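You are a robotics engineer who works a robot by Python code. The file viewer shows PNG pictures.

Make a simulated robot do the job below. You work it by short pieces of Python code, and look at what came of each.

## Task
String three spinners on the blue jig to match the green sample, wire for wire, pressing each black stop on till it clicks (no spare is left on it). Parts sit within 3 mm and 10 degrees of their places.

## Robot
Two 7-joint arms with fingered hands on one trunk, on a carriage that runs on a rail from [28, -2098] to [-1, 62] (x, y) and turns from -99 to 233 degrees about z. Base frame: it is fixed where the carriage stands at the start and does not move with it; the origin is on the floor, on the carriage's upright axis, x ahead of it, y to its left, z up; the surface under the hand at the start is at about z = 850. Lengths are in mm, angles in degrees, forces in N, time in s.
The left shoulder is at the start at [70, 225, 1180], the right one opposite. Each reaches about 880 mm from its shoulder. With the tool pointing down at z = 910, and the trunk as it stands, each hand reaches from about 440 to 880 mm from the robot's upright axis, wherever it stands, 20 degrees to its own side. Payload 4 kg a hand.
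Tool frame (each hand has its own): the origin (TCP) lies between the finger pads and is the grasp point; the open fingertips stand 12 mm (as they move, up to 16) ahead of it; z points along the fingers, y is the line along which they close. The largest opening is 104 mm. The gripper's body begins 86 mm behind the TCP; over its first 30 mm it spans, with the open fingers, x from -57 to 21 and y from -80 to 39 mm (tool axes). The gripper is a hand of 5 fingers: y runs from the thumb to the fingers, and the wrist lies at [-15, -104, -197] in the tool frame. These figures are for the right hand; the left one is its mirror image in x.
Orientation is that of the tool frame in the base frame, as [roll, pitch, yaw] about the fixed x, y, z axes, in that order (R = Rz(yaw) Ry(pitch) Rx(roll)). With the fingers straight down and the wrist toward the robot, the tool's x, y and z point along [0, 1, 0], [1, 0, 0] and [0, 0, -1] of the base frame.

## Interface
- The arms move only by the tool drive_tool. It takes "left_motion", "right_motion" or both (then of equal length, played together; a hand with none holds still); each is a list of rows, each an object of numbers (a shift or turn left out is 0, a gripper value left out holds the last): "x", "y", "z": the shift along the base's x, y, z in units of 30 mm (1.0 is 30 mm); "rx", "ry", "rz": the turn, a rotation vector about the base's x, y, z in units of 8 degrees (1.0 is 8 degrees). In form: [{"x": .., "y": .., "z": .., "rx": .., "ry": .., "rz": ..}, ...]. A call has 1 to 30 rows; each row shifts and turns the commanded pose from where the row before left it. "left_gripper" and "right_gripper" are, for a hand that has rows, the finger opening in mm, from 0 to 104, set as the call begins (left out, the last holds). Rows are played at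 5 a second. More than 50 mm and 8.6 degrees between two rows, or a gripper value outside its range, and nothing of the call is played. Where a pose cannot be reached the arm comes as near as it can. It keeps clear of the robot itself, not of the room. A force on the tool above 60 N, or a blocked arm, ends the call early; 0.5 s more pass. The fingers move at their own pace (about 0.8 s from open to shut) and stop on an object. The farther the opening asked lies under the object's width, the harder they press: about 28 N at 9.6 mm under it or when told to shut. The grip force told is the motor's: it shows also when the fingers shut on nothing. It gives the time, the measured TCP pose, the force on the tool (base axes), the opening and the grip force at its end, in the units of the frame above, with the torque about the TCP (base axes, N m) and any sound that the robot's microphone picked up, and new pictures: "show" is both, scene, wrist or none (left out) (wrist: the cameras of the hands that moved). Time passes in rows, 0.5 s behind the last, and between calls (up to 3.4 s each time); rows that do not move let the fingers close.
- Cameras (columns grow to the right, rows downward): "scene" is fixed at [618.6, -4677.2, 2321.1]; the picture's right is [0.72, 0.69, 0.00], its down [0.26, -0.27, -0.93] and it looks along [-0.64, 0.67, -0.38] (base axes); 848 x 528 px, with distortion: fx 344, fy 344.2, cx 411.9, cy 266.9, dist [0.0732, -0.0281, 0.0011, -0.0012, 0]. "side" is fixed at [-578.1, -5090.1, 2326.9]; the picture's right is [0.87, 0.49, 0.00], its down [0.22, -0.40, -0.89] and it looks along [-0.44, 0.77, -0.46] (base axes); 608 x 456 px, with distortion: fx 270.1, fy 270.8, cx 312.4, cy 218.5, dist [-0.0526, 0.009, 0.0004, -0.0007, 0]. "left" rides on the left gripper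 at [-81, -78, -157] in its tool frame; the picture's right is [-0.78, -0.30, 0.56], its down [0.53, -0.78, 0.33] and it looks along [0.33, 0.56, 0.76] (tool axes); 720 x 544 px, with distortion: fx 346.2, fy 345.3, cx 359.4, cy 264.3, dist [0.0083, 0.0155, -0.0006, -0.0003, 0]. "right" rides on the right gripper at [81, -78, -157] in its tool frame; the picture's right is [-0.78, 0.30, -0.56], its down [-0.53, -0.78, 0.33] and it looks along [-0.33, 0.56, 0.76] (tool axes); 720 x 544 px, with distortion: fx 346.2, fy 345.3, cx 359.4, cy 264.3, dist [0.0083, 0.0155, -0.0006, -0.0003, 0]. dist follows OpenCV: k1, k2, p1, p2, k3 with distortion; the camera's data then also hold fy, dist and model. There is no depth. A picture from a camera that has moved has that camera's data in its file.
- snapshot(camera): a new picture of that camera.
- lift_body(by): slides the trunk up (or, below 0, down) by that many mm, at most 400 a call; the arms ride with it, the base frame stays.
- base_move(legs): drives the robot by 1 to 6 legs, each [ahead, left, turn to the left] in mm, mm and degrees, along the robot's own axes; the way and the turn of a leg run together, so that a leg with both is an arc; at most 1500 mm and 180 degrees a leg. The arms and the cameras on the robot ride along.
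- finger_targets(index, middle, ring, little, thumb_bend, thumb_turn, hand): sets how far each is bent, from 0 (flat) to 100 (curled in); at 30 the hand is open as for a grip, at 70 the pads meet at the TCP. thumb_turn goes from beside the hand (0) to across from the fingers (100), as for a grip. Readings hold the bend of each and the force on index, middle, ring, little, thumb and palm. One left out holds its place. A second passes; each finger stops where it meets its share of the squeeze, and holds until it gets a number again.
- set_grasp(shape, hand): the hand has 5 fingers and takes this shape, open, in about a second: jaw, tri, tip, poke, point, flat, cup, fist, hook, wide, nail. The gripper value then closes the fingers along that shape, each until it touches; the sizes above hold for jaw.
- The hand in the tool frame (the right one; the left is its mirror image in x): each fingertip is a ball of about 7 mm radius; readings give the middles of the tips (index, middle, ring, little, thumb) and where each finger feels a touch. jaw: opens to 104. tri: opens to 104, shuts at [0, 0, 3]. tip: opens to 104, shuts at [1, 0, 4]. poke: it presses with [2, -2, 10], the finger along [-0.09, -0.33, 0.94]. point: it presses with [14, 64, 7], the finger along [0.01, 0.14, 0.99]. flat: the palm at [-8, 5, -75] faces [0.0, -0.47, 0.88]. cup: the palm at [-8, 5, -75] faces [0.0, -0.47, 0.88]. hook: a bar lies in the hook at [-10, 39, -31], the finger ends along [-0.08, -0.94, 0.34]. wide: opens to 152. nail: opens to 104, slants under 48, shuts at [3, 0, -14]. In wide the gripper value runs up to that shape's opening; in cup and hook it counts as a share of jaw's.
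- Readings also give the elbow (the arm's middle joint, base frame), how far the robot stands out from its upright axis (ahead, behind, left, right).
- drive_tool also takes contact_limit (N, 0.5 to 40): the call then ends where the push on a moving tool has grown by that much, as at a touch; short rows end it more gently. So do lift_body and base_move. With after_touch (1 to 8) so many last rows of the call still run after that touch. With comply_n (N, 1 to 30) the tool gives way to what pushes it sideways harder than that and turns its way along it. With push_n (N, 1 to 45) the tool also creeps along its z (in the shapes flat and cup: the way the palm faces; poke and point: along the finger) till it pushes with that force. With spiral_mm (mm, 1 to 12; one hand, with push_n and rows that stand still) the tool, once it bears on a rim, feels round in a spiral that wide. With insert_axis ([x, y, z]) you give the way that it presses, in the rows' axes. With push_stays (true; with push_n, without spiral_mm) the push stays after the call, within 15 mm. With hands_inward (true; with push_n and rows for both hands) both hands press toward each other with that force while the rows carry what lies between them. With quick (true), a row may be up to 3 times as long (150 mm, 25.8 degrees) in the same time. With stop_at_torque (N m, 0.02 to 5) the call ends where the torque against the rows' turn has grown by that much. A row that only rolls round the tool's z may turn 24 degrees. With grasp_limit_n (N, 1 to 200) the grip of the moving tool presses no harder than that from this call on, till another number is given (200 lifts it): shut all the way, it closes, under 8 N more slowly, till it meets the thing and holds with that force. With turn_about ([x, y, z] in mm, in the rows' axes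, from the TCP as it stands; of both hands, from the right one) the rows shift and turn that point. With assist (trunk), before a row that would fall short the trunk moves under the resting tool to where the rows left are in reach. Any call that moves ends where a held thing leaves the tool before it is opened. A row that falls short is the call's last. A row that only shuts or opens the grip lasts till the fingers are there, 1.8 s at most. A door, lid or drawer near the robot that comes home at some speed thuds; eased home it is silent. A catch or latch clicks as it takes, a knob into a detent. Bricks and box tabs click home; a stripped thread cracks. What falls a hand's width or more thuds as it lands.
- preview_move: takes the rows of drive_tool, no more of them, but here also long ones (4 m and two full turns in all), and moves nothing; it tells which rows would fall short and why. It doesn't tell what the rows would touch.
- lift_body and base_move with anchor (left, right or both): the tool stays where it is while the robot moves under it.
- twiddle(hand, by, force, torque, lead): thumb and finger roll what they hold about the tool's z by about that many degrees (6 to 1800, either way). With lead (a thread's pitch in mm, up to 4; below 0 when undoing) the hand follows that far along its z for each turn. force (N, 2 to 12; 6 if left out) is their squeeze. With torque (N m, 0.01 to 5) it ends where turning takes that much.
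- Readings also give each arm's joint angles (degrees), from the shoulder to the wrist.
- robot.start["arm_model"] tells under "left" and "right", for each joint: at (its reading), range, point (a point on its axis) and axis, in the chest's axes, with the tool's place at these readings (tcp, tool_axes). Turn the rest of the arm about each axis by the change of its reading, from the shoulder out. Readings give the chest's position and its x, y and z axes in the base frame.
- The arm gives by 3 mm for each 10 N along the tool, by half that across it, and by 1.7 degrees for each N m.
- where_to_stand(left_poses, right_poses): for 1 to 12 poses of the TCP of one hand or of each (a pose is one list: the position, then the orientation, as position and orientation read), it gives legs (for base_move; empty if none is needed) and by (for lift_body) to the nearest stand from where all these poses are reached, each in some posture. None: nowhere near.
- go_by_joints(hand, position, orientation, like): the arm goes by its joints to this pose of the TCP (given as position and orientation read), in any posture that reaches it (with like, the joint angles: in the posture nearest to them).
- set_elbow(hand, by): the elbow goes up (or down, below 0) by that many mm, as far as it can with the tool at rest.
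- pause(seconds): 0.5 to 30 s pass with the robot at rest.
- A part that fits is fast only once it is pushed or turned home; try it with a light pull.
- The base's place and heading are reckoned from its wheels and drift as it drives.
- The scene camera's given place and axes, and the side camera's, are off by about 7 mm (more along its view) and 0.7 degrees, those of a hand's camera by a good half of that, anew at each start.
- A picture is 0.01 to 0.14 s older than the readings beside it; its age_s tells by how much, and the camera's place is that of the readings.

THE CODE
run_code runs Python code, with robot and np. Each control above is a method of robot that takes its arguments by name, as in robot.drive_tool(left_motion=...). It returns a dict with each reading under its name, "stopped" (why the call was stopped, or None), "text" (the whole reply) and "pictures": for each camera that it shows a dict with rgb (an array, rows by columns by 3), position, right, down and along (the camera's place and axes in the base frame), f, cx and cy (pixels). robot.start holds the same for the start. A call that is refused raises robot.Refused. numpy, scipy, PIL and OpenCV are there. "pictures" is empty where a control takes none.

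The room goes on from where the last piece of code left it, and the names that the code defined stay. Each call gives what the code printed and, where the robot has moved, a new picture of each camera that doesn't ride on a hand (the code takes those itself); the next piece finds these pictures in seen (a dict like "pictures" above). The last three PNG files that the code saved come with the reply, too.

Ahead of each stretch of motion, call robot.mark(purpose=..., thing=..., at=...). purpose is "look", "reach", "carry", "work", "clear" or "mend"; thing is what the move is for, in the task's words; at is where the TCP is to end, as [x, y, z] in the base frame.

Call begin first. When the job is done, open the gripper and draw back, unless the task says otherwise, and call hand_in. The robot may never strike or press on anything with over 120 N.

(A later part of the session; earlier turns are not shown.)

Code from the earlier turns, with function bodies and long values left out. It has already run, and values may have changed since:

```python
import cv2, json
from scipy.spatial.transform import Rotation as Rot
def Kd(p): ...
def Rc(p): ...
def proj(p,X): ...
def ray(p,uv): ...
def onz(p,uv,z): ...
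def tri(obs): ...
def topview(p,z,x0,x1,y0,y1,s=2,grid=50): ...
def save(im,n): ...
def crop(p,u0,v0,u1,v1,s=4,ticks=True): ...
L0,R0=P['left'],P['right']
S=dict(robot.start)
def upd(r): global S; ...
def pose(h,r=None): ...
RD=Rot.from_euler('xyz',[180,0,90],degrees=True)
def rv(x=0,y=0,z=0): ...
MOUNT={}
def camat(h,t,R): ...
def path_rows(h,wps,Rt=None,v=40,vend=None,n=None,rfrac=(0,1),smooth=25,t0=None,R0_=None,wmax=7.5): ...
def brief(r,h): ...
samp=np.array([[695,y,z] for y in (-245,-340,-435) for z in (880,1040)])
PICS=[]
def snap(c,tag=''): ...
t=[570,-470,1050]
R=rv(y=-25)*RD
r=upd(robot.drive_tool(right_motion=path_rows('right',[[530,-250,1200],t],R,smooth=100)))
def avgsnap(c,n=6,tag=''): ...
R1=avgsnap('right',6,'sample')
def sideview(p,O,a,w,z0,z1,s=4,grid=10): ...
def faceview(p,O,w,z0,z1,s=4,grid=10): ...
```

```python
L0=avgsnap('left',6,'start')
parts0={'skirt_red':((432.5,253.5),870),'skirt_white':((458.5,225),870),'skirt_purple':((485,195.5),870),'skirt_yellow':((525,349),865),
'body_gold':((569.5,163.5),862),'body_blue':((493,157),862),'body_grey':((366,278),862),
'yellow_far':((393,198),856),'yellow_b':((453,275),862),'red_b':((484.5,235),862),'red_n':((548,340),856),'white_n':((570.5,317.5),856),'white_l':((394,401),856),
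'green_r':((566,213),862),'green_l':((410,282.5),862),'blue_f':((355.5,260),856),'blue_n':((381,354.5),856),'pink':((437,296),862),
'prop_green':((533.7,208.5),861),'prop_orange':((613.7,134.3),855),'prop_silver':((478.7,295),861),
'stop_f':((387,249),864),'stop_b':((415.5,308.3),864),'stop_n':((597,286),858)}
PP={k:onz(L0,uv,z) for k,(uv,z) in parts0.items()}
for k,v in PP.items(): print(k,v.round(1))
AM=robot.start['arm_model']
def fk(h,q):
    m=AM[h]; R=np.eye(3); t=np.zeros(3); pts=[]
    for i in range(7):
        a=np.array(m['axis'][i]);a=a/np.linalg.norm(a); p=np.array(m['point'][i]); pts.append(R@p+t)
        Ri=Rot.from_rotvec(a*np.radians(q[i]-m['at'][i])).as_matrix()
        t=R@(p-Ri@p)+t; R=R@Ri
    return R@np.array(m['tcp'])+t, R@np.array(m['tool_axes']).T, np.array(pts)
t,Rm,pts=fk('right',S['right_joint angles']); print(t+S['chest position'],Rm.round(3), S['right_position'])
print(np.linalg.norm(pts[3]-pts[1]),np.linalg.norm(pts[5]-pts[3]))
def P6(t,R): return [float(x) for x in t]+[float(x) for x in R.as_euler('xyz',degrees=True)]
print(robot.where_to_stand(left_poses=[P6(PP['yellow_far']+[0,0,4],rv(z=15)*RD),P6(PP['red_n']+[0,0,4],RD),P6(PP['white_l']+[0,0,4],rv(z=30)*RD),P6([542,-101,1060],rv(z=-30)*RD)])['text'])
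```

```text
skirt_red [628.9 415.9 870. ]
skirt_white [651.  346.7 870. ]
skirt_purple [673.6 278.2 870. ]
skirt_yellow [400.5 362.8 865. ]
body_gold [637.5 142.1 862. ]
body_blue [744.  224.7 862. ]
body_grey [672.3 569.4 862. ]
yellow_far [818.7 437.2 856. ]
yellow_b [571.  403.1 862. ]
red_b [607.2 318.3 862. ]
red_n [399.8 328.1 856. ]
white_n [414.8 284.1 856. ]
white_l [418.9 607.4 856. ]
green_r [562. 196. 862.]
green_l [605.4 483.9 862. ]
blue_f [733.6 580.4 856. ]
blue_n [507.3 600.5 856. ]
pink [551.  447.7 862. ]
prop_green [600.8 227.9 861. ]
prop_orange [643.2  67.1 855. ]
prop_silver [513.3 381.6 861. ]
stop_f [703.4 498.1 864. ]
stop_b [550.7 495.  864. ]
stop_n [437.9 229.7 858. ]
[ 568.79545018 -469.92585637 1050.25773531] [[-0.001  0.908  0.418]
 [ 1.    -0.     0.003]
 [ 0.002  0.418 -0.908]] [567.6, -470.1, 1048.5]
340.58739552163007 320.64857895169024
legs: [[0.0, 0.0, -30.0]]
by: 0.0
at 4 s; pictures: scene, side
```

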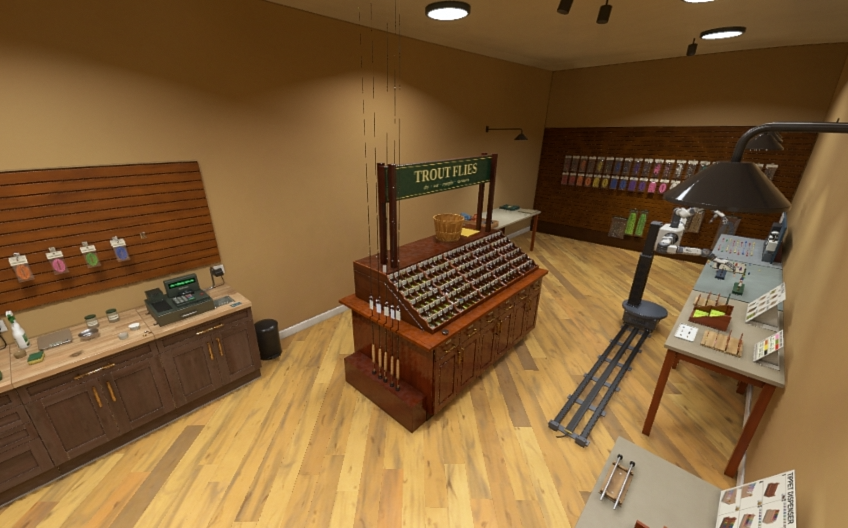

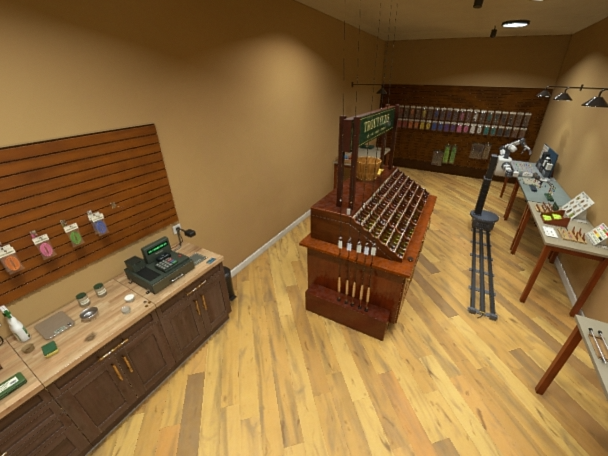

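```python
from scipy.optimize import least_squares
def ik(h,t,R,head=0,cz=1180,q0=None,tries=1,wm=1.0,chest=None):
    m=AM[h]; lo,hi=np.array(m['range']).T
    H=rv(z=head).as_matrix(); c=np.array([0,0,cz]) if chest is None else np.array(chest)
    tt=H.T@(np.array(t)-c); RR=H.T@R.as_matrix()
    def res(q):
        a,b,_=fk(h,q); mg=np.minimum(q-lo,hi-q)
        return np.r_[a-tt,300*Rot.from_matrix(b@RR.T).as_rotvec(),wm*0.02*np.maximum(0,35-mg)]
    best=None; rng=np.random.default_rng(0)
    for i in range(tries):
        q=np.array(q0 if q0 is not None else m['at'],float) if i==0 else lo+(hi-lo)*rng.uniform(.15,.85,7)
        s=least_squares(res,np.clip(q,lo+.1,hi-.1),bounds=(lo,hi),max_nfev=60)
        if best is None or s.cost<best.cost: best=s
    q=best.x; _,_,pts=fk(h,q)
    return q,np.linalg.norm(best.fun[:6]),np.minimum(q-lo,hi-q).min(),H@pts[3]+c
for head,cz in [(0,1180),(-20,1180),(-25,1130),(-30,1180)]:
    print('stand',head,cz)
    for n,t,yaws in [('yfar',PP['yellow_far']+[0,0,4],(0,20)),('red_n',PP['red_n']+[0,0,4],(-30,0,20)),('white_l',PP['white_l']+[0,0,4],(0,30)),('grey',PP['body_grey'],(0,30)),('skirt',PP['skirt_red'],(-30,0)),('orange',PP['prop_orange'],(-20,10)),('A',[542,89,1060],(-60,-30,0)),('C',[542,-101,1060],(-60,-30,0))]:
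        for yw in yaws:
            q,e,mg,el=ik('left',t,rv(z=yw)*RD,head,cz)
            print('  ',n,yw,q.round().astype(int),round(e,1),round(mg),el.round())
```

```text
stand 0 1180
   yfar 0 [ 77  22 -61   7  78 -43 -22] 28.2 5 [ 386.  336. 1117.]
   yfar 20 [ 76  18 -38   7  37 -43   9] 19.8 5 [ 391.  320. 1117.]
   red_n -30 [-31  74  14 129  65 -48   5] 0.0 15 [  41.  553. 1094.]
   red_n 0 [-21  81  -3 136  34 -57  59] 0.0 8 [  68.  560. 1121.]
   red_n 20 [ -2  72 -20 139  26 -79  75] 0.0 5 [  84.  547. 1069.]
   white_l 0 [-15  51  38  93  65 -72 -21] 0.0 43 [ 31. 495. 977.]
   white_l 30 [-31  61  34 103  48 -62  30] 0.0 35 [   4.  527. 1037.]
   grey 0 [ 55  50 -36  45  68 -56 -20] 0.0 43 [ 265.  478. 1063.]
   grey 30 [ 47  44 -19  56  32 -64  21] 0.0 51 [ 265.  455. 1022.]
   skirt -30 [ 42  52 -30  74  75 -65 -28] 0.0 50 [ 227.  488. 1031.]
   skirt 0 [ 38  53 -30  86  51 -64  15] 0.0 51 [ 213.  491. 1022.]
   orange -20 [-66 147  42 104  54 -25  78] 94.0 0 [ 343.  399. 1285.]
   orange 10 [-66 147  45 107  54 -44 103] 117.3 0 [ 343.  398. 1286.]
   A -60 [-51 143  51 103 127 -36 -14] 0.0 4 [ 297.  416. 1347.]
   A -30 [-50 144  54 112  89 -41  47] 0.0 3 [ 295.  412. 1354.]
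   A 0 [-58 147  66 114  75 -68  85] 0.0 0 [ 324.  395. 1330.]
   C -60 [-66 147  73 109  96 -37  19] 94.6 0 [ 342.  394. 1295.]
   C -30 [-66 147  75 114  74 -48  62] 107.4 0 [ 342.  394. 1296.]
   C 0 [-66 147  78 117  69 -64  91] 140.0 0 [ 342.  394. 1296.]
stand -20 1180
   yfar 0 [ 55  55 -33  35  65 -52 -12] 0.0 33 [ 402.  383. 1076.]
   yfar 20 [ 53  56 -36  43  48 -54  22] 0.0 41 [ 396.  387. 1071.]
   red_n -30 [-41  24  55 134  67 -79 -24] 0.0 10 [ 17. 398. 944.]
   red_n 0 [ 36 119 -90 143   2 -35 105] 0.0 1 [ 164.  505. 1301.]
   red_n 20 [ 11 116 -68 144   6 -51 129] 11.8 0 [ 234.  487. 1313.]
   white_l 0 [-32  34  77  93  64 -82 -34] 0.0 33 [ 81. 431. 950.]
   white_l 30 [ 31 123 -95 104  -6  -8 137] 0.0 24 [ 161.  495. 1325.]
   grey 0 [ -4  70  17  59  77 -54 -18] 0.0 57 [ 263.  485. 1067.]
   grey 30 [ -3  64  21  70  44 -62  26] 0.0 53 [ 260.  473. 1035.]
   skirt -30 [-11  59  29  86  76 -69 -30] 0.0 46 [ 230.  471. 1013.]
   skirt 0 [-11  52  31  97  49 -71   7] 0.0 44 [217. 453. 980.]
   orange -20 [-64 137  29 105  43 -31  94] 0.0 2 [ 442.  320. 1276.]
   orange 10 [ 40  44 -45 105  23 -91  69] 0.0 24 [383. 338. 992.]
   A -60 [-29 112  33 119 108 -46   0] 0.0 25 [ 326.  452. 1292.]
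   A -30 [-30 114  37 128  81 -54  51] 0.0 16 [ 330.  445. 1301.]
   A 0 [-37 122  44 130  73 -72  90] 0.0 14 [ 358.  407. 1327.]
   C -60 [-50 143  52 109 100 -37  28] 0.0 4 [ 418.  292. 1351.]
   C -30 [-51 147  57 114  79 -55  75] 0.0 0 [ 423.  267. 1356.]
   C 0 [-66 147  76 113  72 -86 100] 17.1 0 [ 456.  253. 1296.]
stand -25 1130
   yfar 0 [ 46  64 -19  45  61 -60  -9] 0.0 43 [ 400.  394. 1033.]
   yfar 20 [ 45  65 -25  52  49 -61  23] 0.0 50 [ 396.  399. 1035.]
   red_n -30 [-40  22  70 137  74 -89 -23] 0.0 7 [ 43. 388. 891.]
   red_n 0 [  70  138 -103  144   44  -34   55] 11.5 0 [  56.  490. 1209.]
   red_n 20 [ 51 130 -93 144  30 -42  96] 33.4 0 [ 130.  489. 1257.]
   white_l 0 [  15  128 -101   94   58   35   58] 0.0 19 [ 229.  451. 1315.]
   white_l 30 [  34  134 -100  105   -6   -2  137] 0.0 13 [ 154.  463. 1310.]
   grey 0 [-16  66  45  63  68 -67 -20] 0.0 48 [ 274.  469. 1005.]
   grey 30 [-23  67  43  74  49 -66  25] 0.0 43 [ 262.  476. 1012.]
   skirt -30 [-17  56  47  89  74 -80 -30] 0.0 35 [246. 455. 958.]
   skirt 0 [-31  59  49 101  58 -71  12] 0.0 35 [218. 476. 983.]
   orange -20 [-51 127  24 112  52 -35  84] 0.0 15 [ 431.  342. 1247.]
   orange 10 [ 40  52 -39 112  29 -96  71] 0.0 19 [406. 344. 970.]
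   A -60 [ -5 110  17 120 114 -53  -2] 0.0 24 [ 319.  449. 1251.]
   A -30 [ -6 112  22 128  91 -59  45] 0.0 16 [ 321.  443. 1261.]
   A 0 [-23 116  40 130  81 -79  83] 0.0 14 [ 354.  413. 1274.]
   C -60 [-43 135  54 111 104 -45  26] 0.0 12 [ 420.  303. 1306.]
   C -30 [-44 140  58 115  86 -60  70] 0.0 7 [ 424.  277. 1316.]
   C 0 [-50 147  66 112  83 -83 100] 0.0 0 [ 441.  230. 1312.]
stand -30 1180
   yfar 0 [ 28  66  -7  44  66 -54 -11] 0.0 42 [ 400.  387. 1067.]
   yfar 20 [ 28  70 -18  51  54 -53  25] 0.0 49 [ 396.  396. 1079.]
   red_n -30 [-40  10  72 133  70 -88 -34] 0.0 11 [ 34. 331. 921.]
   red_n 0 [  26  129 -100  142  -30  -34  139] 0.0 2 [ 236.  445. 1355.]
   red_n 20 [ 22 124 -94 144 -10 -46 142] 13.8 0 [ 260.  447. 1342.]
   white_l 0 [  26  122 -116   89   64   37   51] 0.0 25 [ 253.  457. 1325.]
   white_l 30 [  49  133 -115  101  -12   -4  138] 0.0 14 [ 158.  472. 1316.]
   grey 0 [-23  60  54  60  67 -63 -25] 0.0 43 [ 280.  447. 1031.]
   grey 30 [-21  55  52  72  40 -66  17] 0.0 45 [ 272.  436. 1007.]
   skirt -30 [-29  51  55  87  75 -74 -35] 0.0 37 [236. 441. 998.]
   skirt 0 [-25  44  54  99  50 -74   1] 0.0 41 [221. 420. 965.]
   orange -20 [ 14  60 -19 112  38 -70  41] 0.0 32 [ 371.  380. 1012.]
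   orange 10 [ 32  61 -42 113  29 -87  80] 0.0 28 [ 411.  358. 1039.]
   A -60 [  1  79  21 125  91 -77   4] 0.0 19 [ 358.  440. 1124.]
   A -30 [  4  86  16 134  75 -80  43] 0.0 10 [ 361.  443. 1160.]
   A 0 [-12 108  23 137  72 -79  87] 0.0 7 [ 370.  416. 1287.]
   C -60 [-42 129  45 118  94 -41  33] 0.0 18 [ 440.  301. 1338.]
   C -30 [-44 134  50 122  76 -58  78] 0.0 13 [ 447.  271. 1349.]
   C 0 [-48 143  55 119  79 -78 108] 0.0 4 [ 457.  217. 1359.]
at 4 s; pictures: none, as the robot has not moved
```

```python
qn=[40,50,-30,90,50,-64,15]
for head,cz in [(0,1180),(0,1260),(-15,1180),(-18,1230),(-25,1260)]:
    print('stand',head,cz)
    for n,t,yaws in [('yfar',PP['yellow_far']+[0,0,4],(0,20)),('red_n',PP['red_n']+[0,0,4],(-30,0)),('white_l',PP['white_l']+[0,0,4],(0,30)),('orange',PP['prop_orange'],(-20,10)),('A',[542,89,1060],(-60,-40,-20)),('C',[542,-101,1060],(-70,-50,-30))]:
        for yw in yaws:
            q,e,mg,el=ik('left',t,rv(z=yw)*RD,head,cz,q0=qn)
            print('  ',n,yw,q.round().astype(int),round(e,1),round(mg),el.round())
```

```text
stand 0 1180
   yfar 0 [ 76  21 -46   7  63 -44 -23] 28.2 5 [ 386.  336. 1117.]
   yfar 20 [ 77  19 -62   7  59 -42  10] 19.8 5 [ 391.  320. 1117.]
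   red_n -30 [ 12  94 -40 129  62 -30  19] 0.0 15 [  83.  565. 1193.]
   red_n 0 [  8  89 -36 136  32 -52  68] 0.0 8 [  89.  565. 1162.]
   white_l 0 [-26  59  37  93  73 -62 -17] 0.0 40 [  12.  522. 1024.]
   white_l 30 [-31  61  34 103  48 -62  30] 0.0 35 [   4.  527. 1037.]
   orange -20 [ 60  27 -68  86  42 -65  37] 0.0 50 [ 344.  362. 1031.]
   orange 10 [ 63  21 -73  86  30 -81  71] 0.0 34 [ 361.  331. 1039.]
   A -60 [ 74  38 -55 103  83 -80  -1] 0.0 35 [ 339.  423. 1114.]
   A -40 [ 77  40 -60 110  72 -80  25] 0.0 34 [ 338.  430. 1131.]
   A -20 [ 86  40 -72 113  65 -83  51] 0.0 31 [ 343.  428. 1168.]
   C -70 [ 92  15 -79  86  90 -65   2] 0.0 38 [ 403.  294. 1193.]
   C -50 [ 91  14 -78  93  74 -70  30] 0.0 37 [ 404.  291. 1189.]
   C -30 [ 94  12 -82  95  65 -77  55] 0.0 35 [ 406.  276. 1206.]
stand 0 1260
   yfar 0 [ 69  20 -35   7  56 -37 -25] 45.1 5 [ 377.  332. 1158.]
   yfar 20 [ 70  18 -50   7  47 -35  11] 37.1 5 [ 382.  317. 1158.]
   red_n -30 [  6  83 -43 121  50 -27  20] 0.0 23 [  90.  561. 1210.]
   red_n 0 [  1  78 -39 128  19 -50  68] 0.0 16 [  88.  555. 1178.]
   white_l 0 [  8  94 -51  86 125 -12 -33] 0.0 39 [  81.  565. 1270.]
   white_l 30 [ -1  95 -41  96  37 -25  80] 0.0 48 [  85.  565. 1275.]
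   orange -20 [ 50  23 -63  79  34 -58  33] 0.0 46 [ 321.  341. 1061.]
   orange 10 [ 48  16 -61  78  15 -76  64] 0.0 39 [ 323.  302. 1046.]
   A -60 [ 61  38 -52 105  74 -76  -4] 0.0 39 [ 320.  421. 1137.]
   A -40 [ 63  39 -57 111  61 -77  22] 0.0 33 [ 319.  427. 1146.]
   A -20 [ 73  40 -70 115  53 -80  51] 0.0 29 [ 332.  429. 1185.]
   C -70 [ 87  16 -86  88  85 -56   2] 0.0 39 [ 402.  300. 1243.]
   C -50 [ 85  16 -85  94  67 -62  32] 0.0 39 [ 402.  297. 1235.]
   C -30 [ 84  12 -83  97  54 -75  56] 0.0 35 [ 404.  278. 1224.]
stand -15 1180
   yfar 0 [ 61  43 -19  26  48 -54 -19] 0.0 24 [ 409.  357. 1074.]
   yfar 20 [ 59  46 -35  36  41 -55  18] 0.0 34 [ 398.  371. 1068.]
   red_n -30 [ 38 116 -83 133  42 -11  41] 0.0 11 [ 131.  523. 1284.]
   red_n 0 [ 44 113 -89 142  15 -39  89] 0.0 2 [ 133.  530. 1261.]
   white_l 0 [-32  39  68  94  65 -78 -30] 0.0 34 [ 62. 451. 959.]
   white_l 30 [-31  35  65 105  43 -76   6] 0.0 35 [ 53. 434. 944.]
   orange -20 [ 40  42 -42 101  36 -73  35] 0.0 42 [355. 363. 988.]
   orange 10 [ 51  41 -59 101  26 -88  73] 0.0 27 [ 387.  344. 1017.]
   A -60 [ 60  59 -38 116  84 -82   4] 0.0 28 [ 364.  430. 1101.]
   A -40 [ 60  57 -37 122  71 -88  27] 0.0 22 [ 367.  424. 1096.]
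   A -20 [ 67  57 -48 126  62 -94  51] 0.0 18 [ 379.  418. 1117.]
   C -70 [ 77  32 -59 102  77 -79   9] 0.0 36 [ 450.  284. 1121.]
   C -50 [ 82  33 -67 107  67 -80  35] 0.0 35 [ 453.  288. 1147.]
   C -30 [ 96  32 -83 109  65 -80  63] 0.0 35 [ 455.  282. 1212.]
stand -18 1230
   yfar 0 [ 58  44 -18  20  52 -48 -24] 0.0 18 [ 417.  345. 1113.]
   yfar 20 [ 52  46 -27  33  40 -49  16] 0.0 31 [ 403.  357. 1097.]
   red_n -30 [ 35 112 -92 129 -16 -11  95] 0.0 15 [ 177.  519. 1317.]
   red_n 0 [ 23 109 -83 137  -9 -40 115] 0.0 7 [ 207.  515. 1313.]
   white_l 0 [  78  121 -118   90  131  -19  -46] 0.0 26 [  79.  527. 1253.]
   white_l 30 [ -6 116 -77 100 133  22  12] 0.0 31 [ 251.  486. 1359.]
   orange -20 [ 32  44 -40 100  32 -67  36] 0.0 44 [ 346.  363. 1023.]
   orange 10 [ 42  42 -55  99  21 -83  74] 0.0 32 [ 378.  341. 1041.]
   A -60 [ 43  61 -27 119  79 -80   2] 0.0 25 [ 350.  431. 1116.]
   A -40 [ 47  63 -33 126  67 -81  27] 0.0 18 [ 352.  437. 1131.]
   A -20 [ 62  65 -52 129  58 -86  55] 0.0 15 [ 366.  435. 1167.]
   C -70 [ 69  37 -58 106  72 -76   9] 0.0 38 [ 449.  291. 1138.]
   C -50 [ 72  37 -63 111  60 -80  35] 0.0 33 [ 453.  289. 1151.]
   C -30 [ 87  37 -81 113  57 -81  65] 0.0 31 [ 464.  282. 1216.]
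stand -25 1260
   yfar 0 [ 45  51  -9  24  56 -46 -25] 0.0 22 [ 419.  344. 1121.]
   yfar 20 [ 39  52 -13  36  39 -47  15] 0.0 34 [ 405.  352. 1106.]
   red_n -30 [  41  113 -109  126  123   15  -47] 0.0 18 [ 219.  499. 1344.]
   red_n 0 [  39  110 -109  134  -23  -41  125] 0.0 10 [ 236.  498. 1332.]
   white_l 0 [   3  107 -100   84   83   41   38] 0.0 40 [ 291.  477. 1342.]
   white_l 30 [  22  112 -106   96  128   22   12] 0.0 35 [ 253.  486. 1360.]
   orange -20 [ 25  55 -41 102  32 -59  45] 0.0 42 [ 365.  377. 1080.]
   orange 10 [ 30  49 -46 102  19 -80  77] 0.0 35 [ 381.  343. 1065.]
   A -60 [ 19  77 -13 124  82 -66   2] 0.0 20 [ 339.  454. 1189.]
   A -40 [ 31  81 -28 131  67 -65  33] 0.0 13 [ 342.  458. 1217.]
   A -20 [ 40  77 -36 135  55 -80  57] 0.0 9 [ 361.  442. 1201.]
   C -70 [ 54  43 -44 112  66 -80   9] 0.0 32 [ 450.  284. 1122.]
   C -50 [ 62  46 -56 118  56 -80  37] 0.0 26 [ 460.  291. 1154.]
   C -30 [ 76  46 -74 120  51 -85  66] 0.0 24 [ 478.  280. 1205.]
at 4 s; pictures: none, as the robot has not moved
```

```python
WT={'A':np.array([542.4,89,1039]),'B':np.array([542.4,-3,1039]),'C':np.array([542.4,-95,1039])}
for uv in [(187,311),(269.5,354.5),(340,390.5)]: print(onz(R0,uv,1039))
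def hull(h,fist=False):
    s=1 if h=='right' else -1
    P=[(6,59,3,9),(-11,59,4,9),(-28,60,0,9),(-43,57,-19,9),(0,-60,2,10),(0,62,-35,14),(-35,60,-40,14),(0,-50,-40,16)] if not fist else [(5,20,-30,20),(-35,20,-35,20),(5,-30,-35,20)]
    P+=[(0,35,-70,24),(-35,35,-70,24),(0,-30,-85,28),(-20,-10,-105,40),(-15,-50,-135,42),(-15,-104,-197,55),(81,-78,-157,28),(45,-80,-160,25)]
    P=np.array(P,float); P[:,0]*=s; return P
def wh(h,t,R,**k):
    P=hull(h,**k); return np.c_[R.apply(P[:,:3])+t,P[:,3]]
def clear(A,B): return (np.linalg.norm(A[:,None,:3]-B[None,:,:3],axis=2)-A[:,None,3]-B[None,:,3]).min()
wires=np.array([[w[0],w[1],z,12 if z<1000 else 25] for w in WT.values() for z in np.arange(860,1041,15)])
LH=np.vstack([wh('left',w+[0,0,dz],rv(z=-55)*RD) for w in WT.values() for dz in (-10,30)])
mask=np.zeros((544,720),np.uint8)
cv2.fillPoly(mask,[np.array([(360,230),(450,190),(505,188),(720,335),(720,544),(590,544),(500,400),(400,440),(320,472),(292,450),(300,415),(365,365),(400,310),(440,290),(375,268)])],1)
free=cv2.distanceTransform(np.pad(1-mask,1),cv2.DIST_L2,3)[1:-1,1:-1]
rng=np.random.default_rng(1); res=[]
chk=np.array([w+[0,0,dz] for w in WT.values() for dz in (25,0,-50)])
for i in range(60000):
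    R=rv(z=rng.uniform(0,130))*rv(y=-rng.uniform(10,90))*rv(z=rng.uniform(-70,70))*RD
    C=np.array([rng.uniform(300,520),rng.uniform(-380,-100),rng.uniform(1030,1130)])
    t=C-R.apply(MOUNT['right'][0]); c=camat('right',t,R); uv=proj(c,chk)
    if uv.min()<0 or uv[:,0].max()>719 or uv[:,1].max()>543: continue
    if free[uv[:,1].astype(int),uv[:,0].astype(int)].min()<25: continue
    H=wh('right',t,R)
    if (H[:,2]-H[:,3]).min()<900 or clear(H,wires)<35 or clear(H,LH)<45: continue
    d=np.array(list(WT.values()))-C; az=np.degrees(np.arctan2(d[:,1],d[:,0]))
    if az.max()>70 or az.min()<10: continue
    res.append((np.linalg.norm(d,axis=1).max(),t,R,C,az,uv[1::3]))
res.sort(key=lambda a:a[0]); print(len(res))
for d,t,R,C,az,uv in res[:25]:
    q,e,mg,el=ik('right',t,R,q0=[40,50,-30,90,50,-64,15],tries=3)
    print(round(d),t.round(),R.as_euler('xyz',degrees=True).round(),'C',C.round(),az.round(),uv.round().tolist(),q.round(),round(e),round(mg),el.round())
```

```text
[ 542.31982789   88.89673498 1039.        ]
[5.41174276e+02 1.23479823e-01 1.03900000e+03]
[ 541.33260414  -89.43019087 1039.        ]
716
386 [ 437. -147.  939.] [157. -39. 128.] C [ 338. -236. 1077.] [58. 49. 35.] [[236.0, 64.0], [304.0, 74.0], [401.0, 87.0]] [  1.  56. -12. 125.  88. -40.   8.] 0 19 [  94. -504.  987.]
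399 [ 442. -186.  961.] [156. -44. 102.] C [ 315. -233. 1097.] [55. 45. 31.] [[60.0, 132.0], [153.0, 132.0], [259.0, 130.0]] [-14.  36.   9. 137.  56. -50.  36.] 0 7 [  22. -427.  910.]
400 [ 438. -159.  942.] [157. -35. 139.] C [ 351. -260. 1080.] [61. 53. 41.] [[293.0, 59.0], [349.0, 74.0], [433.0, 96.0]] [  6.  46.  -6. 118.  95. -61.  -7.] 0 26 [ 114. -467.  945.]
401 [ 487. -208.  992.] [127. -13. 120.] C [ 304. -233. 1043.] [53. 44. 30.] [[74.0, 114.0], [163.0, 151.0], [261.0, 192.0]] [ 55.  84. -88. 132. 113.  30. -31.] 0 12 [ 115. -561. 1149.]
402 [ 493. -190. 1010.] [112. -44. 127.] C [ 314. -241. 1057.] [55. 46. 33.] [[47.0, 320.0], [138.0, 304.0], [240.0, 286.0]] [ 48.  78. -87. 128. 103.  45.   4.] 0 16 [ 140. -553. 1120.]
403 [ 468. -177.  948.] [155. -44. 126.] C [ 368. -271. 1082.] [64. 57. 45.] [[173.0, 102.0], [231.0, 106.0], [314.0, 112.0]] [  1.  44.  -0. 118.  90. -53.   5.] 0 26 [  94. -460.  935.]
404 [ 450. -181.  947.] [160. -40. 126.] C [ 356. -266. 1091.] [62. 55. 43.] [[201.0, 62.0], [262.0, 74.0], [347.0, 90.0]] [  1.  46.   0. 121.  89. -58.   6.] 0 23 [  95. -470.  944.]
407 [ 504. -210.  987.] [121. -29. 124.] C [ 325. -255. 1038.] [58. 49. 36.] [[28.0, 199.0], [119.0, 208.0], [222.0, 218.0]] [ 49.  80. -85. 124.  97.  35.  -1.] 0 20 [ 129. -557. 1131.]
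409 [326. -81. 985.] [139. -58. 168.] C [ 308. -242. 1089.] [55. 45. 32.] [[471.0, 115.0], [543.0, 104.0], [681.0, 80.0]] [ -1.  34.  -5. 125. 110. -69.  -2.] 0 19 [  83. -414.  897.]
409 [ 483. -188.  935.] [154. -44. 128.] C [ 386. -288. 1068.] [67. 61. 51.] [[160.0, 90.0], [212.0, 92.0], [288.0, 94.0]] [  4.  43.  -2. 112.  96. -55.  -2.] 0 32 [ 107. -456.  932.]
409 [ 482. -215. 1024.] [145.  -3. 126.] C [ 313. -243. 1110.] [55. 46. 33.] [[157.0, 63.0], [220.0, 120.0], [291.0, 186.0]] [ 77.  88. -89. 134.  34. -13.  52.] 0 10 [ 101. -564. 1173.]
410 [ 464. -182. 1036.] [133. -39. 117.] C [ 300. -230. 1125.] [53. 43. 29.] [[102.0, 257.0], [184.0, 262.0], [279.0, 268.0]] [-10.  33.  10. 139.  56. -40.  29.] 0 5 [  39. -416.  899.]
411 [ 446. -153.  949.] [137. -58. 125.] C [ 316. -254. 1050.] [57. 48. 35.] [[158.0, 201.0], [219.0, 180.0], [300.0, 151.0]] [ 51.  79. -91. 126.  90.  24.  29.] 0 18 [ 137. -554. 1124.]
413 [ 492. -204.  951.] [142. -40. 122.] C [ 352. -277. 1060.] [62. 55. 44.] [[82.0, 139.0], [152.0, 142.0], [242.0, 145.0]] [ 64.  81. -95. 120.  77.  13.  34.] 0 24 [ 134. -558. 1147.]
414 [ 480. -221. 1028.] [148.  -8. 124.] C [ 320. -248. 1129.] [57. 48. 35.] [[139.0, 68.0], [205.0, 122.0], [280.0, 184.0]] [ 86.  89. -95. 133.  54. -16.  40.] 0 11 [  98. -564. 1176.]
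415 [ 467. -185. 1008.] [135. -50. 117.] C [ 316. -252. 1106.] [56. 48. 35.] [[105.0, 262.0], [180.0, 254.0], [269.0, 243.0]] [ 55.  85. -86. 134. 120.  24.  -1.] 0 10 [ 109. -562. 1155.]
416 [ 471. -224. 1036.] [140. -15. 115.] C [ 301. -239. 1125.] [54. 44. 31.] [[59.0, 119.0], [146.0, 164.0], [239.0, 212.0]] [ -7.  43.  15. 139.  57. -48.  16.] 0 5 [  59. -461.  935.]
417 [ 427. -178.  955.] [159. -37. 131.] C [ 335. -268. 1098.] [60. 52. 40.] [[256.0, 66.0], [313.0, 81.0], [394.0, 102.0]] [ -1.  48.   2. 124.  92. -59.   2.] 0 20 [  87. -477.  951.]
418 [ 484. -172. 1117.] [103.  -3. 144.] C [ 318. -261. 1081.] [57. 49. 37.] [[119.0, 355.0], [176.0, 386.0], [254.0, 430.0]] [ 71.  81. -94. 124.  65.  41.  14.] 0 20 [ 140. -557. 1155.]
419 [ 507. -214. 1089.] [108.  23. 129.] C [ 333. -273. 1034.] [60. 52. 40.] [[92.0, 160.0], [136.0, 213.0], [191.0, 281.0]] [  77.   85. -100.  124.   67.   36.  -16.] 0 20 [ 117. -562. 1165.]
419 [ 482. -203. 1027.] [131.  -8. 129.] C [ 304. -253. 1082.] [55. 46. 34.] [[147.0, 147.0], [209.0, 186.0], [283.0, 233.0]] [ 68.  88. -91. 132. 102.  13. -19.] 0 12 [ 100. -564. 1168.]
420 [ 455. -180.  966.] [134. -54. 120.] C [ 309. -259. 1062.] [56. 48. 35.] [[115.0, 229.0], [183.0, 212.0], [267.0, 191.0]] [ 52.  82. -92. 129. 101.  28.  16.] 0 15 [ 121. -559. 1140.]
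421 [ 491. -207. 1035.] [120.  -8. 130.] C [ 308. -260. 1058.] [56. 48. 35.] [[114.0, 187.0], [179.0, 220.0], [258.0, 260.0]] [ 66.  86. -94. 128.  84.  28.  -5.] 0 16 [ 110. -563. 1161.]
421 [ 462. -200.  959.] [143. -18. 130.] C [ 310. -261. 1060.] [56. 48. 36.] [[203.0, 74.0], [265.0, 103.0], [344.0, 139.0]] [  76.   85. -103.  127.   69.    5.   22.] 0 17 [ 114. -562. 1164.]
421 [ 539. -249. 1013.] [145. -16. 125.] C [ 383. -293. 1115.] [67. 61. 51.] [[38.0, 66.0], [106.0, 110.0], [188.0, 164.0]] [  9.  50.   3. 117.  82. -48.  -6.] 0 27 [ 124. -487.  969.]
at 4 s; pictures: none, as the robot has not moved
```

```python
WT={'A':np.array([542.3,88.9,1039]),'B':np.array([541.6,-0.3,1039]),'C':np.array([541.2,-89.6,1039])}
wires=np.array([[w[0],w[1],z,12 if z<1000 else 25] for w in WT.values() for z in np.arange(860,1041,15)])
for wn in 'AC':
    w=WT[wn]; LH=np.vstack([wh('left',w+[0,0,dz],rv(z=-55)*RD) for dz in (-10,30)])
    chk=np.array([w+[0,0,dz] for dz in (40,0,-70)]); res=[]
    for i in range(60000):
        R=rv(z=rng.uniform(0,90))*rv(y=-rng.uniform(10,90))*rv(z=rng.uniform(-60,60))*RD
        az=np.radians(rng.uniform(10,65)); d=rng.uniform(170,340)
        C=w+[-d*np.cos(az),-d*np.sin(az),rng.uniform(0,70)]
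        t=C-R.apply(MOUNT['right'][0]); c=camat('right',t,R); uv=proj(c,chk)
        if uv.min()<0 or uv[:,0].max()>719 or uv[:,1].max()>543: continue
        if free[uv[:,1].astype(int),uv[:,0].astype(int)].min()<30: continue
        H=wh('right',t,R)
        if (H[:,2]-H[:,3]).min()<900 or clear(H,wires)<35 or clear(H,LH)<45: continue
        res.append((np.linalg.norm(C-w),t,R,C,np.degrees(az),uv))
    res.sort(key=lambda a:a[0]); print(wn,len(res)); k=0
    for d,t,R,C,az,uv in res[:150]:
        q,e,mg,el=ik('right',t,R,q0=[70,60,-80,110,70,10,15],tries=1)
        if e>1 or mg<12: continue
        print(round(d),t.round(),R.as_euler('xyz',degrees=True).round(),'C',C.round(),round(az),uv.round().tolist(),q.round(),round(mg),el.round()); k+=1
        if k>9: break
print(robot.preview_move(right_motion=path_rows('right',[[500,-350,1060],[482,-203,1027]],Rot.from_euler('xyz',[131,-8,129],degrees=True),smooth=100))['text'])
```

```text
A 1352
270 [ 473.  -16. 1070.] [ 98. -27. 112.] C [ 284.   13. 1058.] 16 [[191.0, 323.0], [185.0, 384.0], [173.0, 505.0]] [ 25.  29. -68. 131. 106.  67. -70.] 13 [ 207. -374.  906.]
276 [ 421.   52. 1034.] [ 147.   34. -154.] C [ 381. -134. 1061.] 54 [[480.0, 472.0], [420.0, 486.0], [320.0, 509.0]] [  99.   40. -110.  112.   -4.   32.   50.] 32 [ 340. -429. 1218.]
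282 [ 446.  -39. 1018.] [109. -36.  94.] C [ 268.   28. 1047.] 13 [[119.0, 247.0], [123.0, 307.0], [129.0, 413.0]] [ 15.  23. -69. 131. 102.  81. -74.] 13 [ 161. -340.  873.]
283 [ 584.  -87. 1130.] [135.  49. 139.] C [ 403. -149. 1106.] 60 [[239.0, 63.0], [174.0, 63.0], [45.0, 62.0]] [ 73.  57. -70. 124.  29. -27.   6.] 20 [ 264. -500. 1129.]
287 [ 566.  -85. 1126.] [133.  46. 136.] C [ 384. -143. 1103.] 56 [[235.0, 94.0], [172.0, 98.0], [51.0, 106.0]] [ 71.  58. -69. 128.  23. -29.  15.] 16 [ 257. -504. 1123.]
289 [ 441.  -31. 1056.] [ 99. -45. 100.] C [ 261.   33. 1076.] 11 [[136.0, 349.0], [151.0, 407.0], [176.0, 512.0]] [ 14.  18. -67. 130.  95.  80. -67.] 14 [ 156. -310.  862.]
291 [416. -25. 958.] [132. -46.  77.] C [ 257.   35. 1048.] 11 [[75.0, 144.0], [101.0, 207.0], [139.0, 302.0]] [  8.  17. -70. 132. 109.  89. -71.] 12 [ 124. -308.  854.]
C 5290
171 [ 578. -195.  981.] [133. -17. 107.] C [ 400. -184. 1052.] 34 [[174.0, 39.0], [152.0, 145.0], [117.0, 300.0]] [  79.   68. -107.  123.  146.   42.  -49.] 18 [ 211. -533. 1147.]
171 [ 538. -175.  947.] [141. -46.  82.] C [ 381. -149. 1055.] 20 [[62.0, 69.0], [115.0, 186.0], [177.0, 331.0]] [ 36.  59. -70. 130. 152.  66. -43.] 12 [ 189. -507. 1030.]
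174 [ 614. -164.  989.] [120. -31. 131.] C [ 443. -233. 1042.] 55 [[124.0, 125.0], [126.0, 226.0], [128.0, 388.0]] [ 57.  62. -82. 103.  82.  23.  20.] 41 [ 220. -516. 1087.]
176 [ 568. -210.  991.] [127. -12. 101.] C [ 386. -173. 1040.] 28 [[168.0, 40.0], [135.0, 137.0], [79.0, 293.0]] [ 68.  69. -98. 127. 143.  53. -56.] 17 [ 200. -535. 1125.]
176 [ 555. -176.  972.] [128. -46.  96.] C [ 382. -164. 1054.] 25 [[98.0, 146.0], [134.0, 245.0], [184.0, 385.0]] [ 42.  62. -76. 127. 140.  59. -33.] 17 [ 194. -515. 1051.]
176 [ 583. -195.  963.] [132. -34. 107.] C [ 411. -209. 1049.] 43 [[58.0, 56.0], [82.0, 175.0], [110.0, 337.0]] [  71.   68. -103.  118.  136.   38.  -24.] 26 [ 208. -532. 1129.]
177 [ 573. -185. 1000.] [113. -46. 108.] C [ 388. -178. 1051.] 30 [[90.0, 221.0], [120.0, 315.0], [167.0, 469.0]] [ 41.  61. -74. 122. 127.  57. -23.] 22 [ 194. -513. 1047.]
178 [ 581. -176. 1006.] [130. -40. 109.] C [ 409. -197. 1090.] 39 [[121.0, 208.0], [144.0, 301.0], [175.0, 435.0]] [  80.   67. -107.  122.  141.   41.  -21.] 22 [ 217. -531. 1148.]
178 [ 599. -168.  999.] [116. -42. 126.] C [ 423. -222. 1052.] 48 [[110.0, 198.0], [131.0, 292.0], [164.0, 445.0]] [ 50.  63. -77. 110. 107.  31.   3.] 34 [ 204. -520. 1075.]
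179 [ 569. -171.  948.] [133. -45. 108.] C [ 404. -205. 1041.] 40 [[85.0, 74.0], [125.0, 182.0], [177.0, 328.0]] [ 51.  66. -83. 118. 134.  34. -20.] 26 [ 194. -527. 1083.]
right hand would fall short: row 8, 9, 10 (row 8: joint 3, 5 at its end (1 is at the shoulder); short by 18.0 mm and 3.0 degrees; another posture of the arm reaches the last pose; with assist the robot looks for a place from which the rows are in reach)
right fingertips at the last pose, as now bent (base frame): [[516.0, -178.0, 1071.0], [527.0, -190.0, 1069.0], [536.0, -206.0, 1069.0], [534.0, -228.0, 1078.0], [451.0, -222.0, 983.0]]
at 4 s; pictures: scene, side
```

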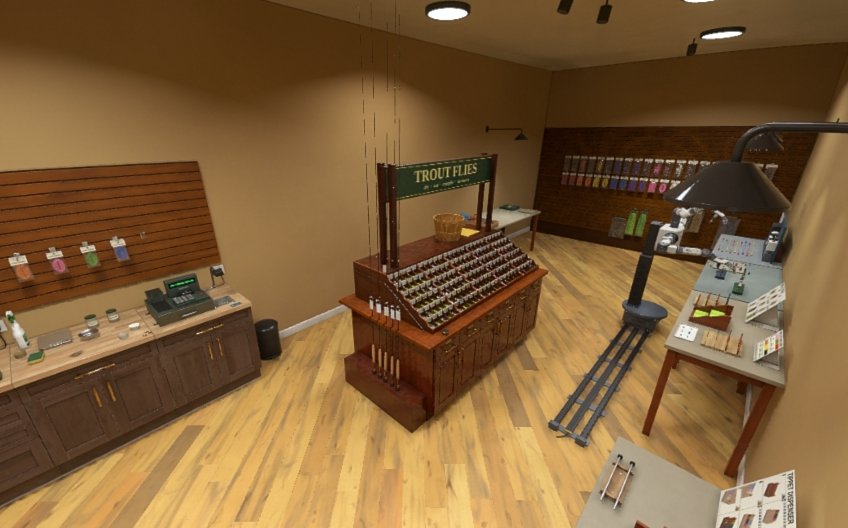

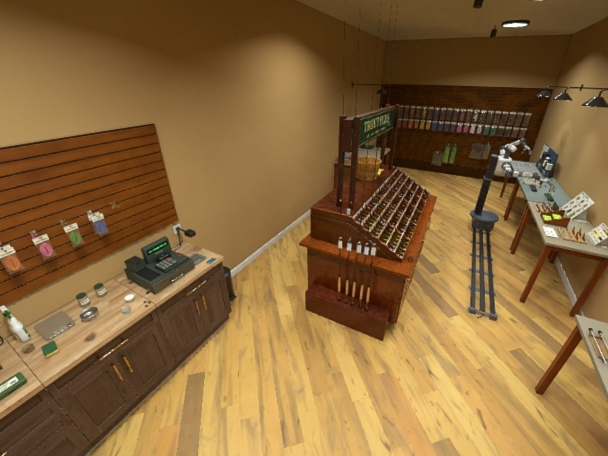

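```python
LH=np.vstack([wh('left',w+[0,0,dz],rv(z=-25)*RD) for w in WT.values() for dz in (-20,30)])
sampH=np.array([[698,y,z,28] for y in (-249,-339,-429) for z in np.arange(860,1041,15)])
chk=np.array([w+[0,0,dz] for w in WT.values() for dz in (30,0,-50)]); res=[]
for i in range(150000):
    R=rv(z=rng.uniform(0,110))*rv(y=-rng.uniform(10,90))*rv(z=rng.uniform(-70,70))*RD
    C=np.array([rng.uniform(400,480),rng.uniform(-320,-200),rng.uniform(1040,1120)])
    t=C-R.apply(MOUNT['right'][0]); c=camat('right',t,R); uv=proj(c,chk)
    if uv.min()<0 or uv[:,0].max()>719 or uv[:,1].max()>543: continue
    if free[uv[:,1].astype(int),uv[:,0].astype(int)].min()<28: continue
    H=wh('right',t,R)
    if (H[:,2]-H[:,3]).min()<895 or clear(H,wires)<30 or clear(H,LH)<40 or clear(H,sampH)<30: continue
    d=np.array(list(WT.values()))-C; az=np.degrees(np.arctan2(d[:,1],d[:,0]))
    res.append((np.linalg.norm(d,axis=1).max(),t,R,C,az,uv[1::3]))
res.sort(key=lambda a:a[0]); print(len(res))
for j,(d,t,R,C,az,uv) in enumerate(res[:30]):
    q,e,mg,el=ik('right',t,R,q0=S['right_joint angles'])
    q2,e2,mg2,el2=ik('right',t,R,q0=[50,63,-77,110,107,31,3])
    print(j,round(d),t.round(),R.as_euler('xyz',degrees=True).round(),'C',C.round(),az.round(),uv.round().tolist(),q.round(),round(e),round(mg),'|',q2.round(),round(mg2))
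```

```text
503
0 375 [ 611. -186. 1040.] [133. -13. 139.] C [ 452. -269. 1109.] [76. 71. 63.] [[44.0, 144.0], [84.0, 183.0], [143.0, 240.0]] [ 103.   64. -121.  100. -137.  -21. -121.] 0 26 | [ 77.  67. -88. 100.   0.  16.  93.] 44
1 377 [ 565. -170.  938.] [138. -44. 134.] C [ 439. -273. 1040.] [74. 69. 61.] [[62.0, 156.0], [109.0, 152.0], [182.0, 145.0]] [  80.   64. -113.  100. -130.  -25. -110.] 0 34 | [ 62.  65. -89. 100.  27.  19.  87.] 44
2 377 [ 574. -199.  993.] [140. -20. 130.] C [ 418. -264. 1086.] [71. 65. 55.] [[45.0, 97.0], [107.0, 131.0], [192.0, 176.0]] [  92.   71. -113.  109. -130.  -10. -128.] 0 34 | [ 46.  70. -58. 109. 122. -11. -29.] 35
3 377 [ 571. -172. 1021.] [102. -42. 145.] C [ 401. -260. 1043.] [68. 62. 51.] [[38.0, 361.0], [107.0, 346.0], [199.0, 327.0]] [  37.   63.  -63.  107. -111.  -32. -142.] 0 30 | [ 47.  65. -75. 107.  74.  37.  36.] 37
4 380 [ 554. -191.  937.] [147. -35. 128.] C [ 427. -273. 1057.] [72. 67. 58.] [[51.0, 81.0], [109.0, 91.0], [193.0, 106.0]] [  92.   67. -121.  105. -137.  -16. -108.] 0 26 | [ 38.  66. -54. 105. 129. -18. -27.] 35
5 382 [ 509. -165.  954.] [152. -51. 123.] C [ 405. -265. 1081.] [69. 63. 52.] [[118.0, 161.0], [172.0, 159.0], [252.0, 157.0]] [  90.   71. -120.  113. -136.  -14.  -96.] 0 27 | [ 34.  70. -53. 113. 129. -15. -11.] 31
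6 384 [ 567. -171. 1029.] [101. -58. 147.] C [ 408. -269. 1074.] [69. 64. 53.] [[73.0, 425.0], [134.0, 402.0], [217.0, 372.0]] [  42.   66.  -68.  111.  -96.  -29. -139.] 0 33 | [ 32.  64. -56. 111.  79.  24.  43.] 33
7 384 [ 577. -178. 1054.] [100. -50. 147.] C [ 410. -269. 1083.] [70. 64. 54.] [[46.0, 446.0], [114.0, 430.0], [205.0, 410.0]] [  43.   66.  -65.  110. -101.  -30. -140.] 0 32 | [ 49.  67. -73. 110.  82.  33.  39.] 34
8 384 [ 573. -174. 1026.] [ 95. -48. 152.] C [ 408. -271. 1043.] [69. 64. 54.] [[57.0, 410.0], [118.0, 388.0], [201.0, 358.0]] [  56.   64.  -88.  105. -102.  -45. -137.] 0 35 | [ 44.  63. -73. 105.  72.  39.  45.] 39
9 385 [ 506. -177.  934.] [154. -42. 126.] C [ 403. -269. 1068.] [69. 63. 52.] [[126.0, 86.0], [181.0, 91.0], [262.0, 98.0]] [ 101.   68. -133.  111. -144.  -16.  -94.] 0 14 | [ 40.  71. -60. 111. 129. -20. -19.] 33
10 385 [ 566. -172. 1068.] [105. -48. 143.] C [ 400. -263. 1106.] [68. 62. 51.] [[67.0, 429.0], [137.0, 421.0], [230.0, 412.0]] [  27.   63.  -42.  114. -105.  -16. -142.] 0 30 | [ 52.  70. -74. 114.  87.  28.  33.] 30
11 386 [ 547. -180.  999.] [135. -51. 124.] C [ 407. -267. 1097.] [69. 63. 53.] [[53.0, 279.0], [118.0, 276.0], [205.0, 272.0]] [  61.   74.  -84.  115.  -94.  -12. -142.] 0 29 | [ 56.  74. -79. 115.  85.  10.  39.] 29
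12 386 [ 579. -177. 1026.] [109. -36. 145.] C [ 417. -276. 1056.] [71. 66. 56.] [[53.0, 319.0], [109.0, 318.0], [189.0, 316.0]] [  66.   67.  -94.  103. -113.  -37. -136.] 0 36 | [ 50.  66. -74. 103.  57.  31.  50.] 41
13 386 [ 574. -181. 1044.] [108. -41. 142.] C [ 407. -270. 1077.] [69. 63. 53.] [[36.0, 366.0], [102.0, 363.0], [192.0, 359.0]] [  42.   67.  -63.  109. -112.  -26. -138.] 0 34 | [ 51.  68. -74. 109.  72.  29.  39.] 35
14 387 [ 532. -197.  939.] [147. -36. 125.] C [ 401. -271. 1058.] [69. 63. 52.] [[56.0, 84.0], [122.0, 94.0], [212.0, 108.0]] [  84.   73. -113.  111. -130.  -11. -118.] 0 33 | [ 34.  71. -53. 111. 126. -12. -23.] 33
15 388 [ 555. -184.  957.] [153. -50. 125.] C [ 457. -287. 1087.] [77. 73. 67.] [[66.0, 170.0], [109.0, 176.0], [174.0, 185.0]] [  17.   39.   -8.  103.  -90.   55. -172.] 11 0 | [ 39.  64. -50. 101. 129. -27. -12.] 35
16 389 [ 553. -181.  945.] [148. -43. 135.] C [ 449. -288. 1067.] [76. 72. 65.] [[109.0, 125.0], [147.0, 131.0], [208.0, 140.0]] [  20.   47.  -18.  107.  -90.   46. -172.] 48 0 | [  77.   66. -102.   98.    4.   25.  113.] 45
17 390 [ 525. -187.  935.] [150. -44. 125.] C [ 411. -277. 1060.] [70. 65. 55.] [[75.0, 115.0], [131.0, 116.0], [211.0, 117.0]] [  90.   70. -121.  109. -137.  -16. -102.] 0 26 | [  77.   72. -105.  109.   24.   13.   94.] 35
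18 390 [ 581. -204. 1011.] [127. -14. 135.] C [ 411. -277. 1062.] [70. 65. 55.] [[48.0, 136.0], [105.0, 164.0], [182.0, 201.0]] [  71.   72.  -92.  107. -130.  -19. -139.] 0 33 | [ 59.  72. -77. 107.  38.  17.  50.] 37
19 390 [ 558. -196.  951.] [144. -32. 133.] C [ 429. -283. 1063.] [73. 68. 60.] [[85.0, 91.0], [135.0, 105.0], [207.0, 125.0]] [  97.   66. -127.  102. -142.  -21. -105.] 0 20 | [ 34.  64. -46. 102. 129. -25. -32.] 35
20 390 [ 505. -172.  945.] [152. -41. 135.] C [ 408. -276. 1074.] [70. 64. 54.] [[179.0, 98.0], [225.0, 106.0], [296.0, 117.0]] [  15.   49.  -15.  114.  -90.   49. -172.] 37 0 | [ 42.  69. -59. 107. 137. -27. -29.] 27
21 390 [ 539. -189.  968.] [140. -41. 127.] C [ 404. -274. 1075.] [69. 63. 53.] [[66.0, 172.0], [127.0, 178.0], [209.0, 186.0]] [  76.   74. -103.  111. -125.  -13. -118.] 0 33 | [ 62.  74. -85. 111.  37.  10.  77.] 33
22 390 [ 571. -192. 1018.] [125. -34. 135.] C [ 412. -276. 1085.] [70. 65. 55.] [[38.0, 248.0], [98.0, 259.0], [181.0, 275.0]] [  78.   72. -102.  109. -112.  -23. -137.] 0 35 | [ 59.  72. -79. 109.  56.  17.  52.] 35
23 391 [ 568. -187. 1028.] [121. -39. 136.] C [ 408. -274. 1090.] [70. 64. 54.] [[44.0, 296.0], [106.0, 302.0], [190.0, 310.0]] [  61.   72.  -83.  110. -111.  -21. -136.] 0 34 | [ 57.  72. -79. 110.  67.  20.  45.] 34
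24 391 [ 526. -185.  951.] [145. -39. 129.] C [ 401. -274. 1067.] [69. 63. 53.] [[106.0, 124.0], [161.0, 132.0], [240.0, 141.0]] [  90.   71. -119.  110. -136.  -16. -107.] 0 28 | [  84.   72. -112.  110.   36.   15.   79.] 34
25 391 [ 569. -183. 1033.] [111. -37. 143.] C [ 404. -276. 1067.] [69. 63. 54.] [[52.0, 324.0], [113.0, 324.0], [196.0, 325.0]] [  54.   69.  -78.  107. -114.  -30. -137.] 0 35 | [ 50.  69. -74. 107.  64.  29.  44.] 37
26 391 [ 552. -189.  961.] [135. -42. 130.] C [ 412. -279. 1057.] [70. 65. 56.] [[53.0, 183.0], [110.0, 184.0], [190.0, 185.0]] [  70.   71.  -98.  107. -125.  -18. -120.] 0 37 | [ 55.  71. -80. 107.  40.  15.  72.] 37
27 391 [ 555. -193.  951.] [148. -36. 134.] C [ 440. -287. 1072.] [75. 71. 63.] [[98.0, 101.0], [142.0, 113.0], [208.0, 132.0]] [ 102.   63. -133.  100. -147.  -25.  -94.] 0 14 | [ 41.  65. -53. 100. 134. -28. -31.] 30
28 392 [ 579. -191. 1048.] [125. -30. 136.] C [ 418. -275. 1112.] [71. 66. 56.] [[38.0, 264.0], [95.0, 285.0], [174.0, 314.0]] [  82.   72. -101.  109. -119.  -19. -131.] 0 35 | [ 60.  72. -75. 109.  41.  14.  65.] 35
29 392 [ 570. -192. 1021.] [121. -34. 136.] C [ 408. -277. 1078.] [70. 64. 55.] [[37.0, 264.0], [98.0, 272.0], [182.0, 284.0]] [  65.   72.  -88.  109. -114.  -23. -137.] 0 35 | [ 55.  71. -76. 109.  60.  20.  47.] 35
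at 4 s; pictures: none, as the robot has not moved
```

```python
robot.mark(purpose='reach',thing='white skirt',at=[651,347,875])
r=upd(robot.set_grasp(shape='tip',hand='left'))
for k in r:
    if k.startswith('left'): print(k,r[k])
L1=avgsnap('left',4,'tipshape'); save(L1['rgb'],'l.png')
tR=np.array([578,-182,1026.]); RR=Rot.from_euler('xyz',[109,-36,145],degrees=True)
rows=path_rows('right',[[540,-330,1045],tR],RR,smooth=100,n=16)
def simrows(h,rows):
    t,R=pose(h); out=[]
    for w in rows:
        t=t+30*np.array([w.get(k,0) for k in 'xyz']); R=rv(*[8*w.get(k,0) for k in('rx','ry','rz')])*R; out.append((t,R))
    return out
print([(round(clear(wh('right',t,R),wires)),round(clear(wh('right',t,R),sampH))) for t,R in simrows('right',rows)])
print(robot.preview_move(right_motion=rows)['text'])
```

```text
left_position [359.8, 394.7, 1294.6]
left_orientation [-180.0, 0.0, 90.1]
left_contact_force [-0.1, -0.4, 1.0]
left_ft_torque [-0.01, 0.0, 0.0]
left_finger_gap 97.6
left_finger_force 0.1
left_shape tip
left_bend [31.0, 92.0, 94.0, 92.0, 33.0, 97.0]
left_finger forces [0.1, 0.0, 0.1, 0.0, 0.1, 0.0]
left_fingertips [[-0.4, 57.8, 2.4], [9.1, -4.3, -46.4], [24.4, -7.0, -52.7], [36.3, -9.1, -55.8], [0.4, -58.7, 1.6]]
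left_joint angles [23.8, 109.6, 24.9, 111.2, 111.6, -92.8, 28.3]
left_elbow [34.8, 543.5, 1299.5]
[(287, 49), (285, 50), (282, 52), (279, 55), (262, 59), (241, 66), (221, 61), (202, 57), (182, 56), (161, 58), (140, 55), (119, 45), (98, 39), (77, 33), (64, 31), (58, 32)]
every row is in reach
right fingertips at the last pose, as now bent (base frame): [[612.0, -179.0, 1074.0], [624.0, -186.0, 1064.0], [634.0, -198.0, 1055.0], [635.0, -221.0, 1050.0], [541.0, -177.0, 981.0]]
at 6 s; pictures: scene, side, l.png
```

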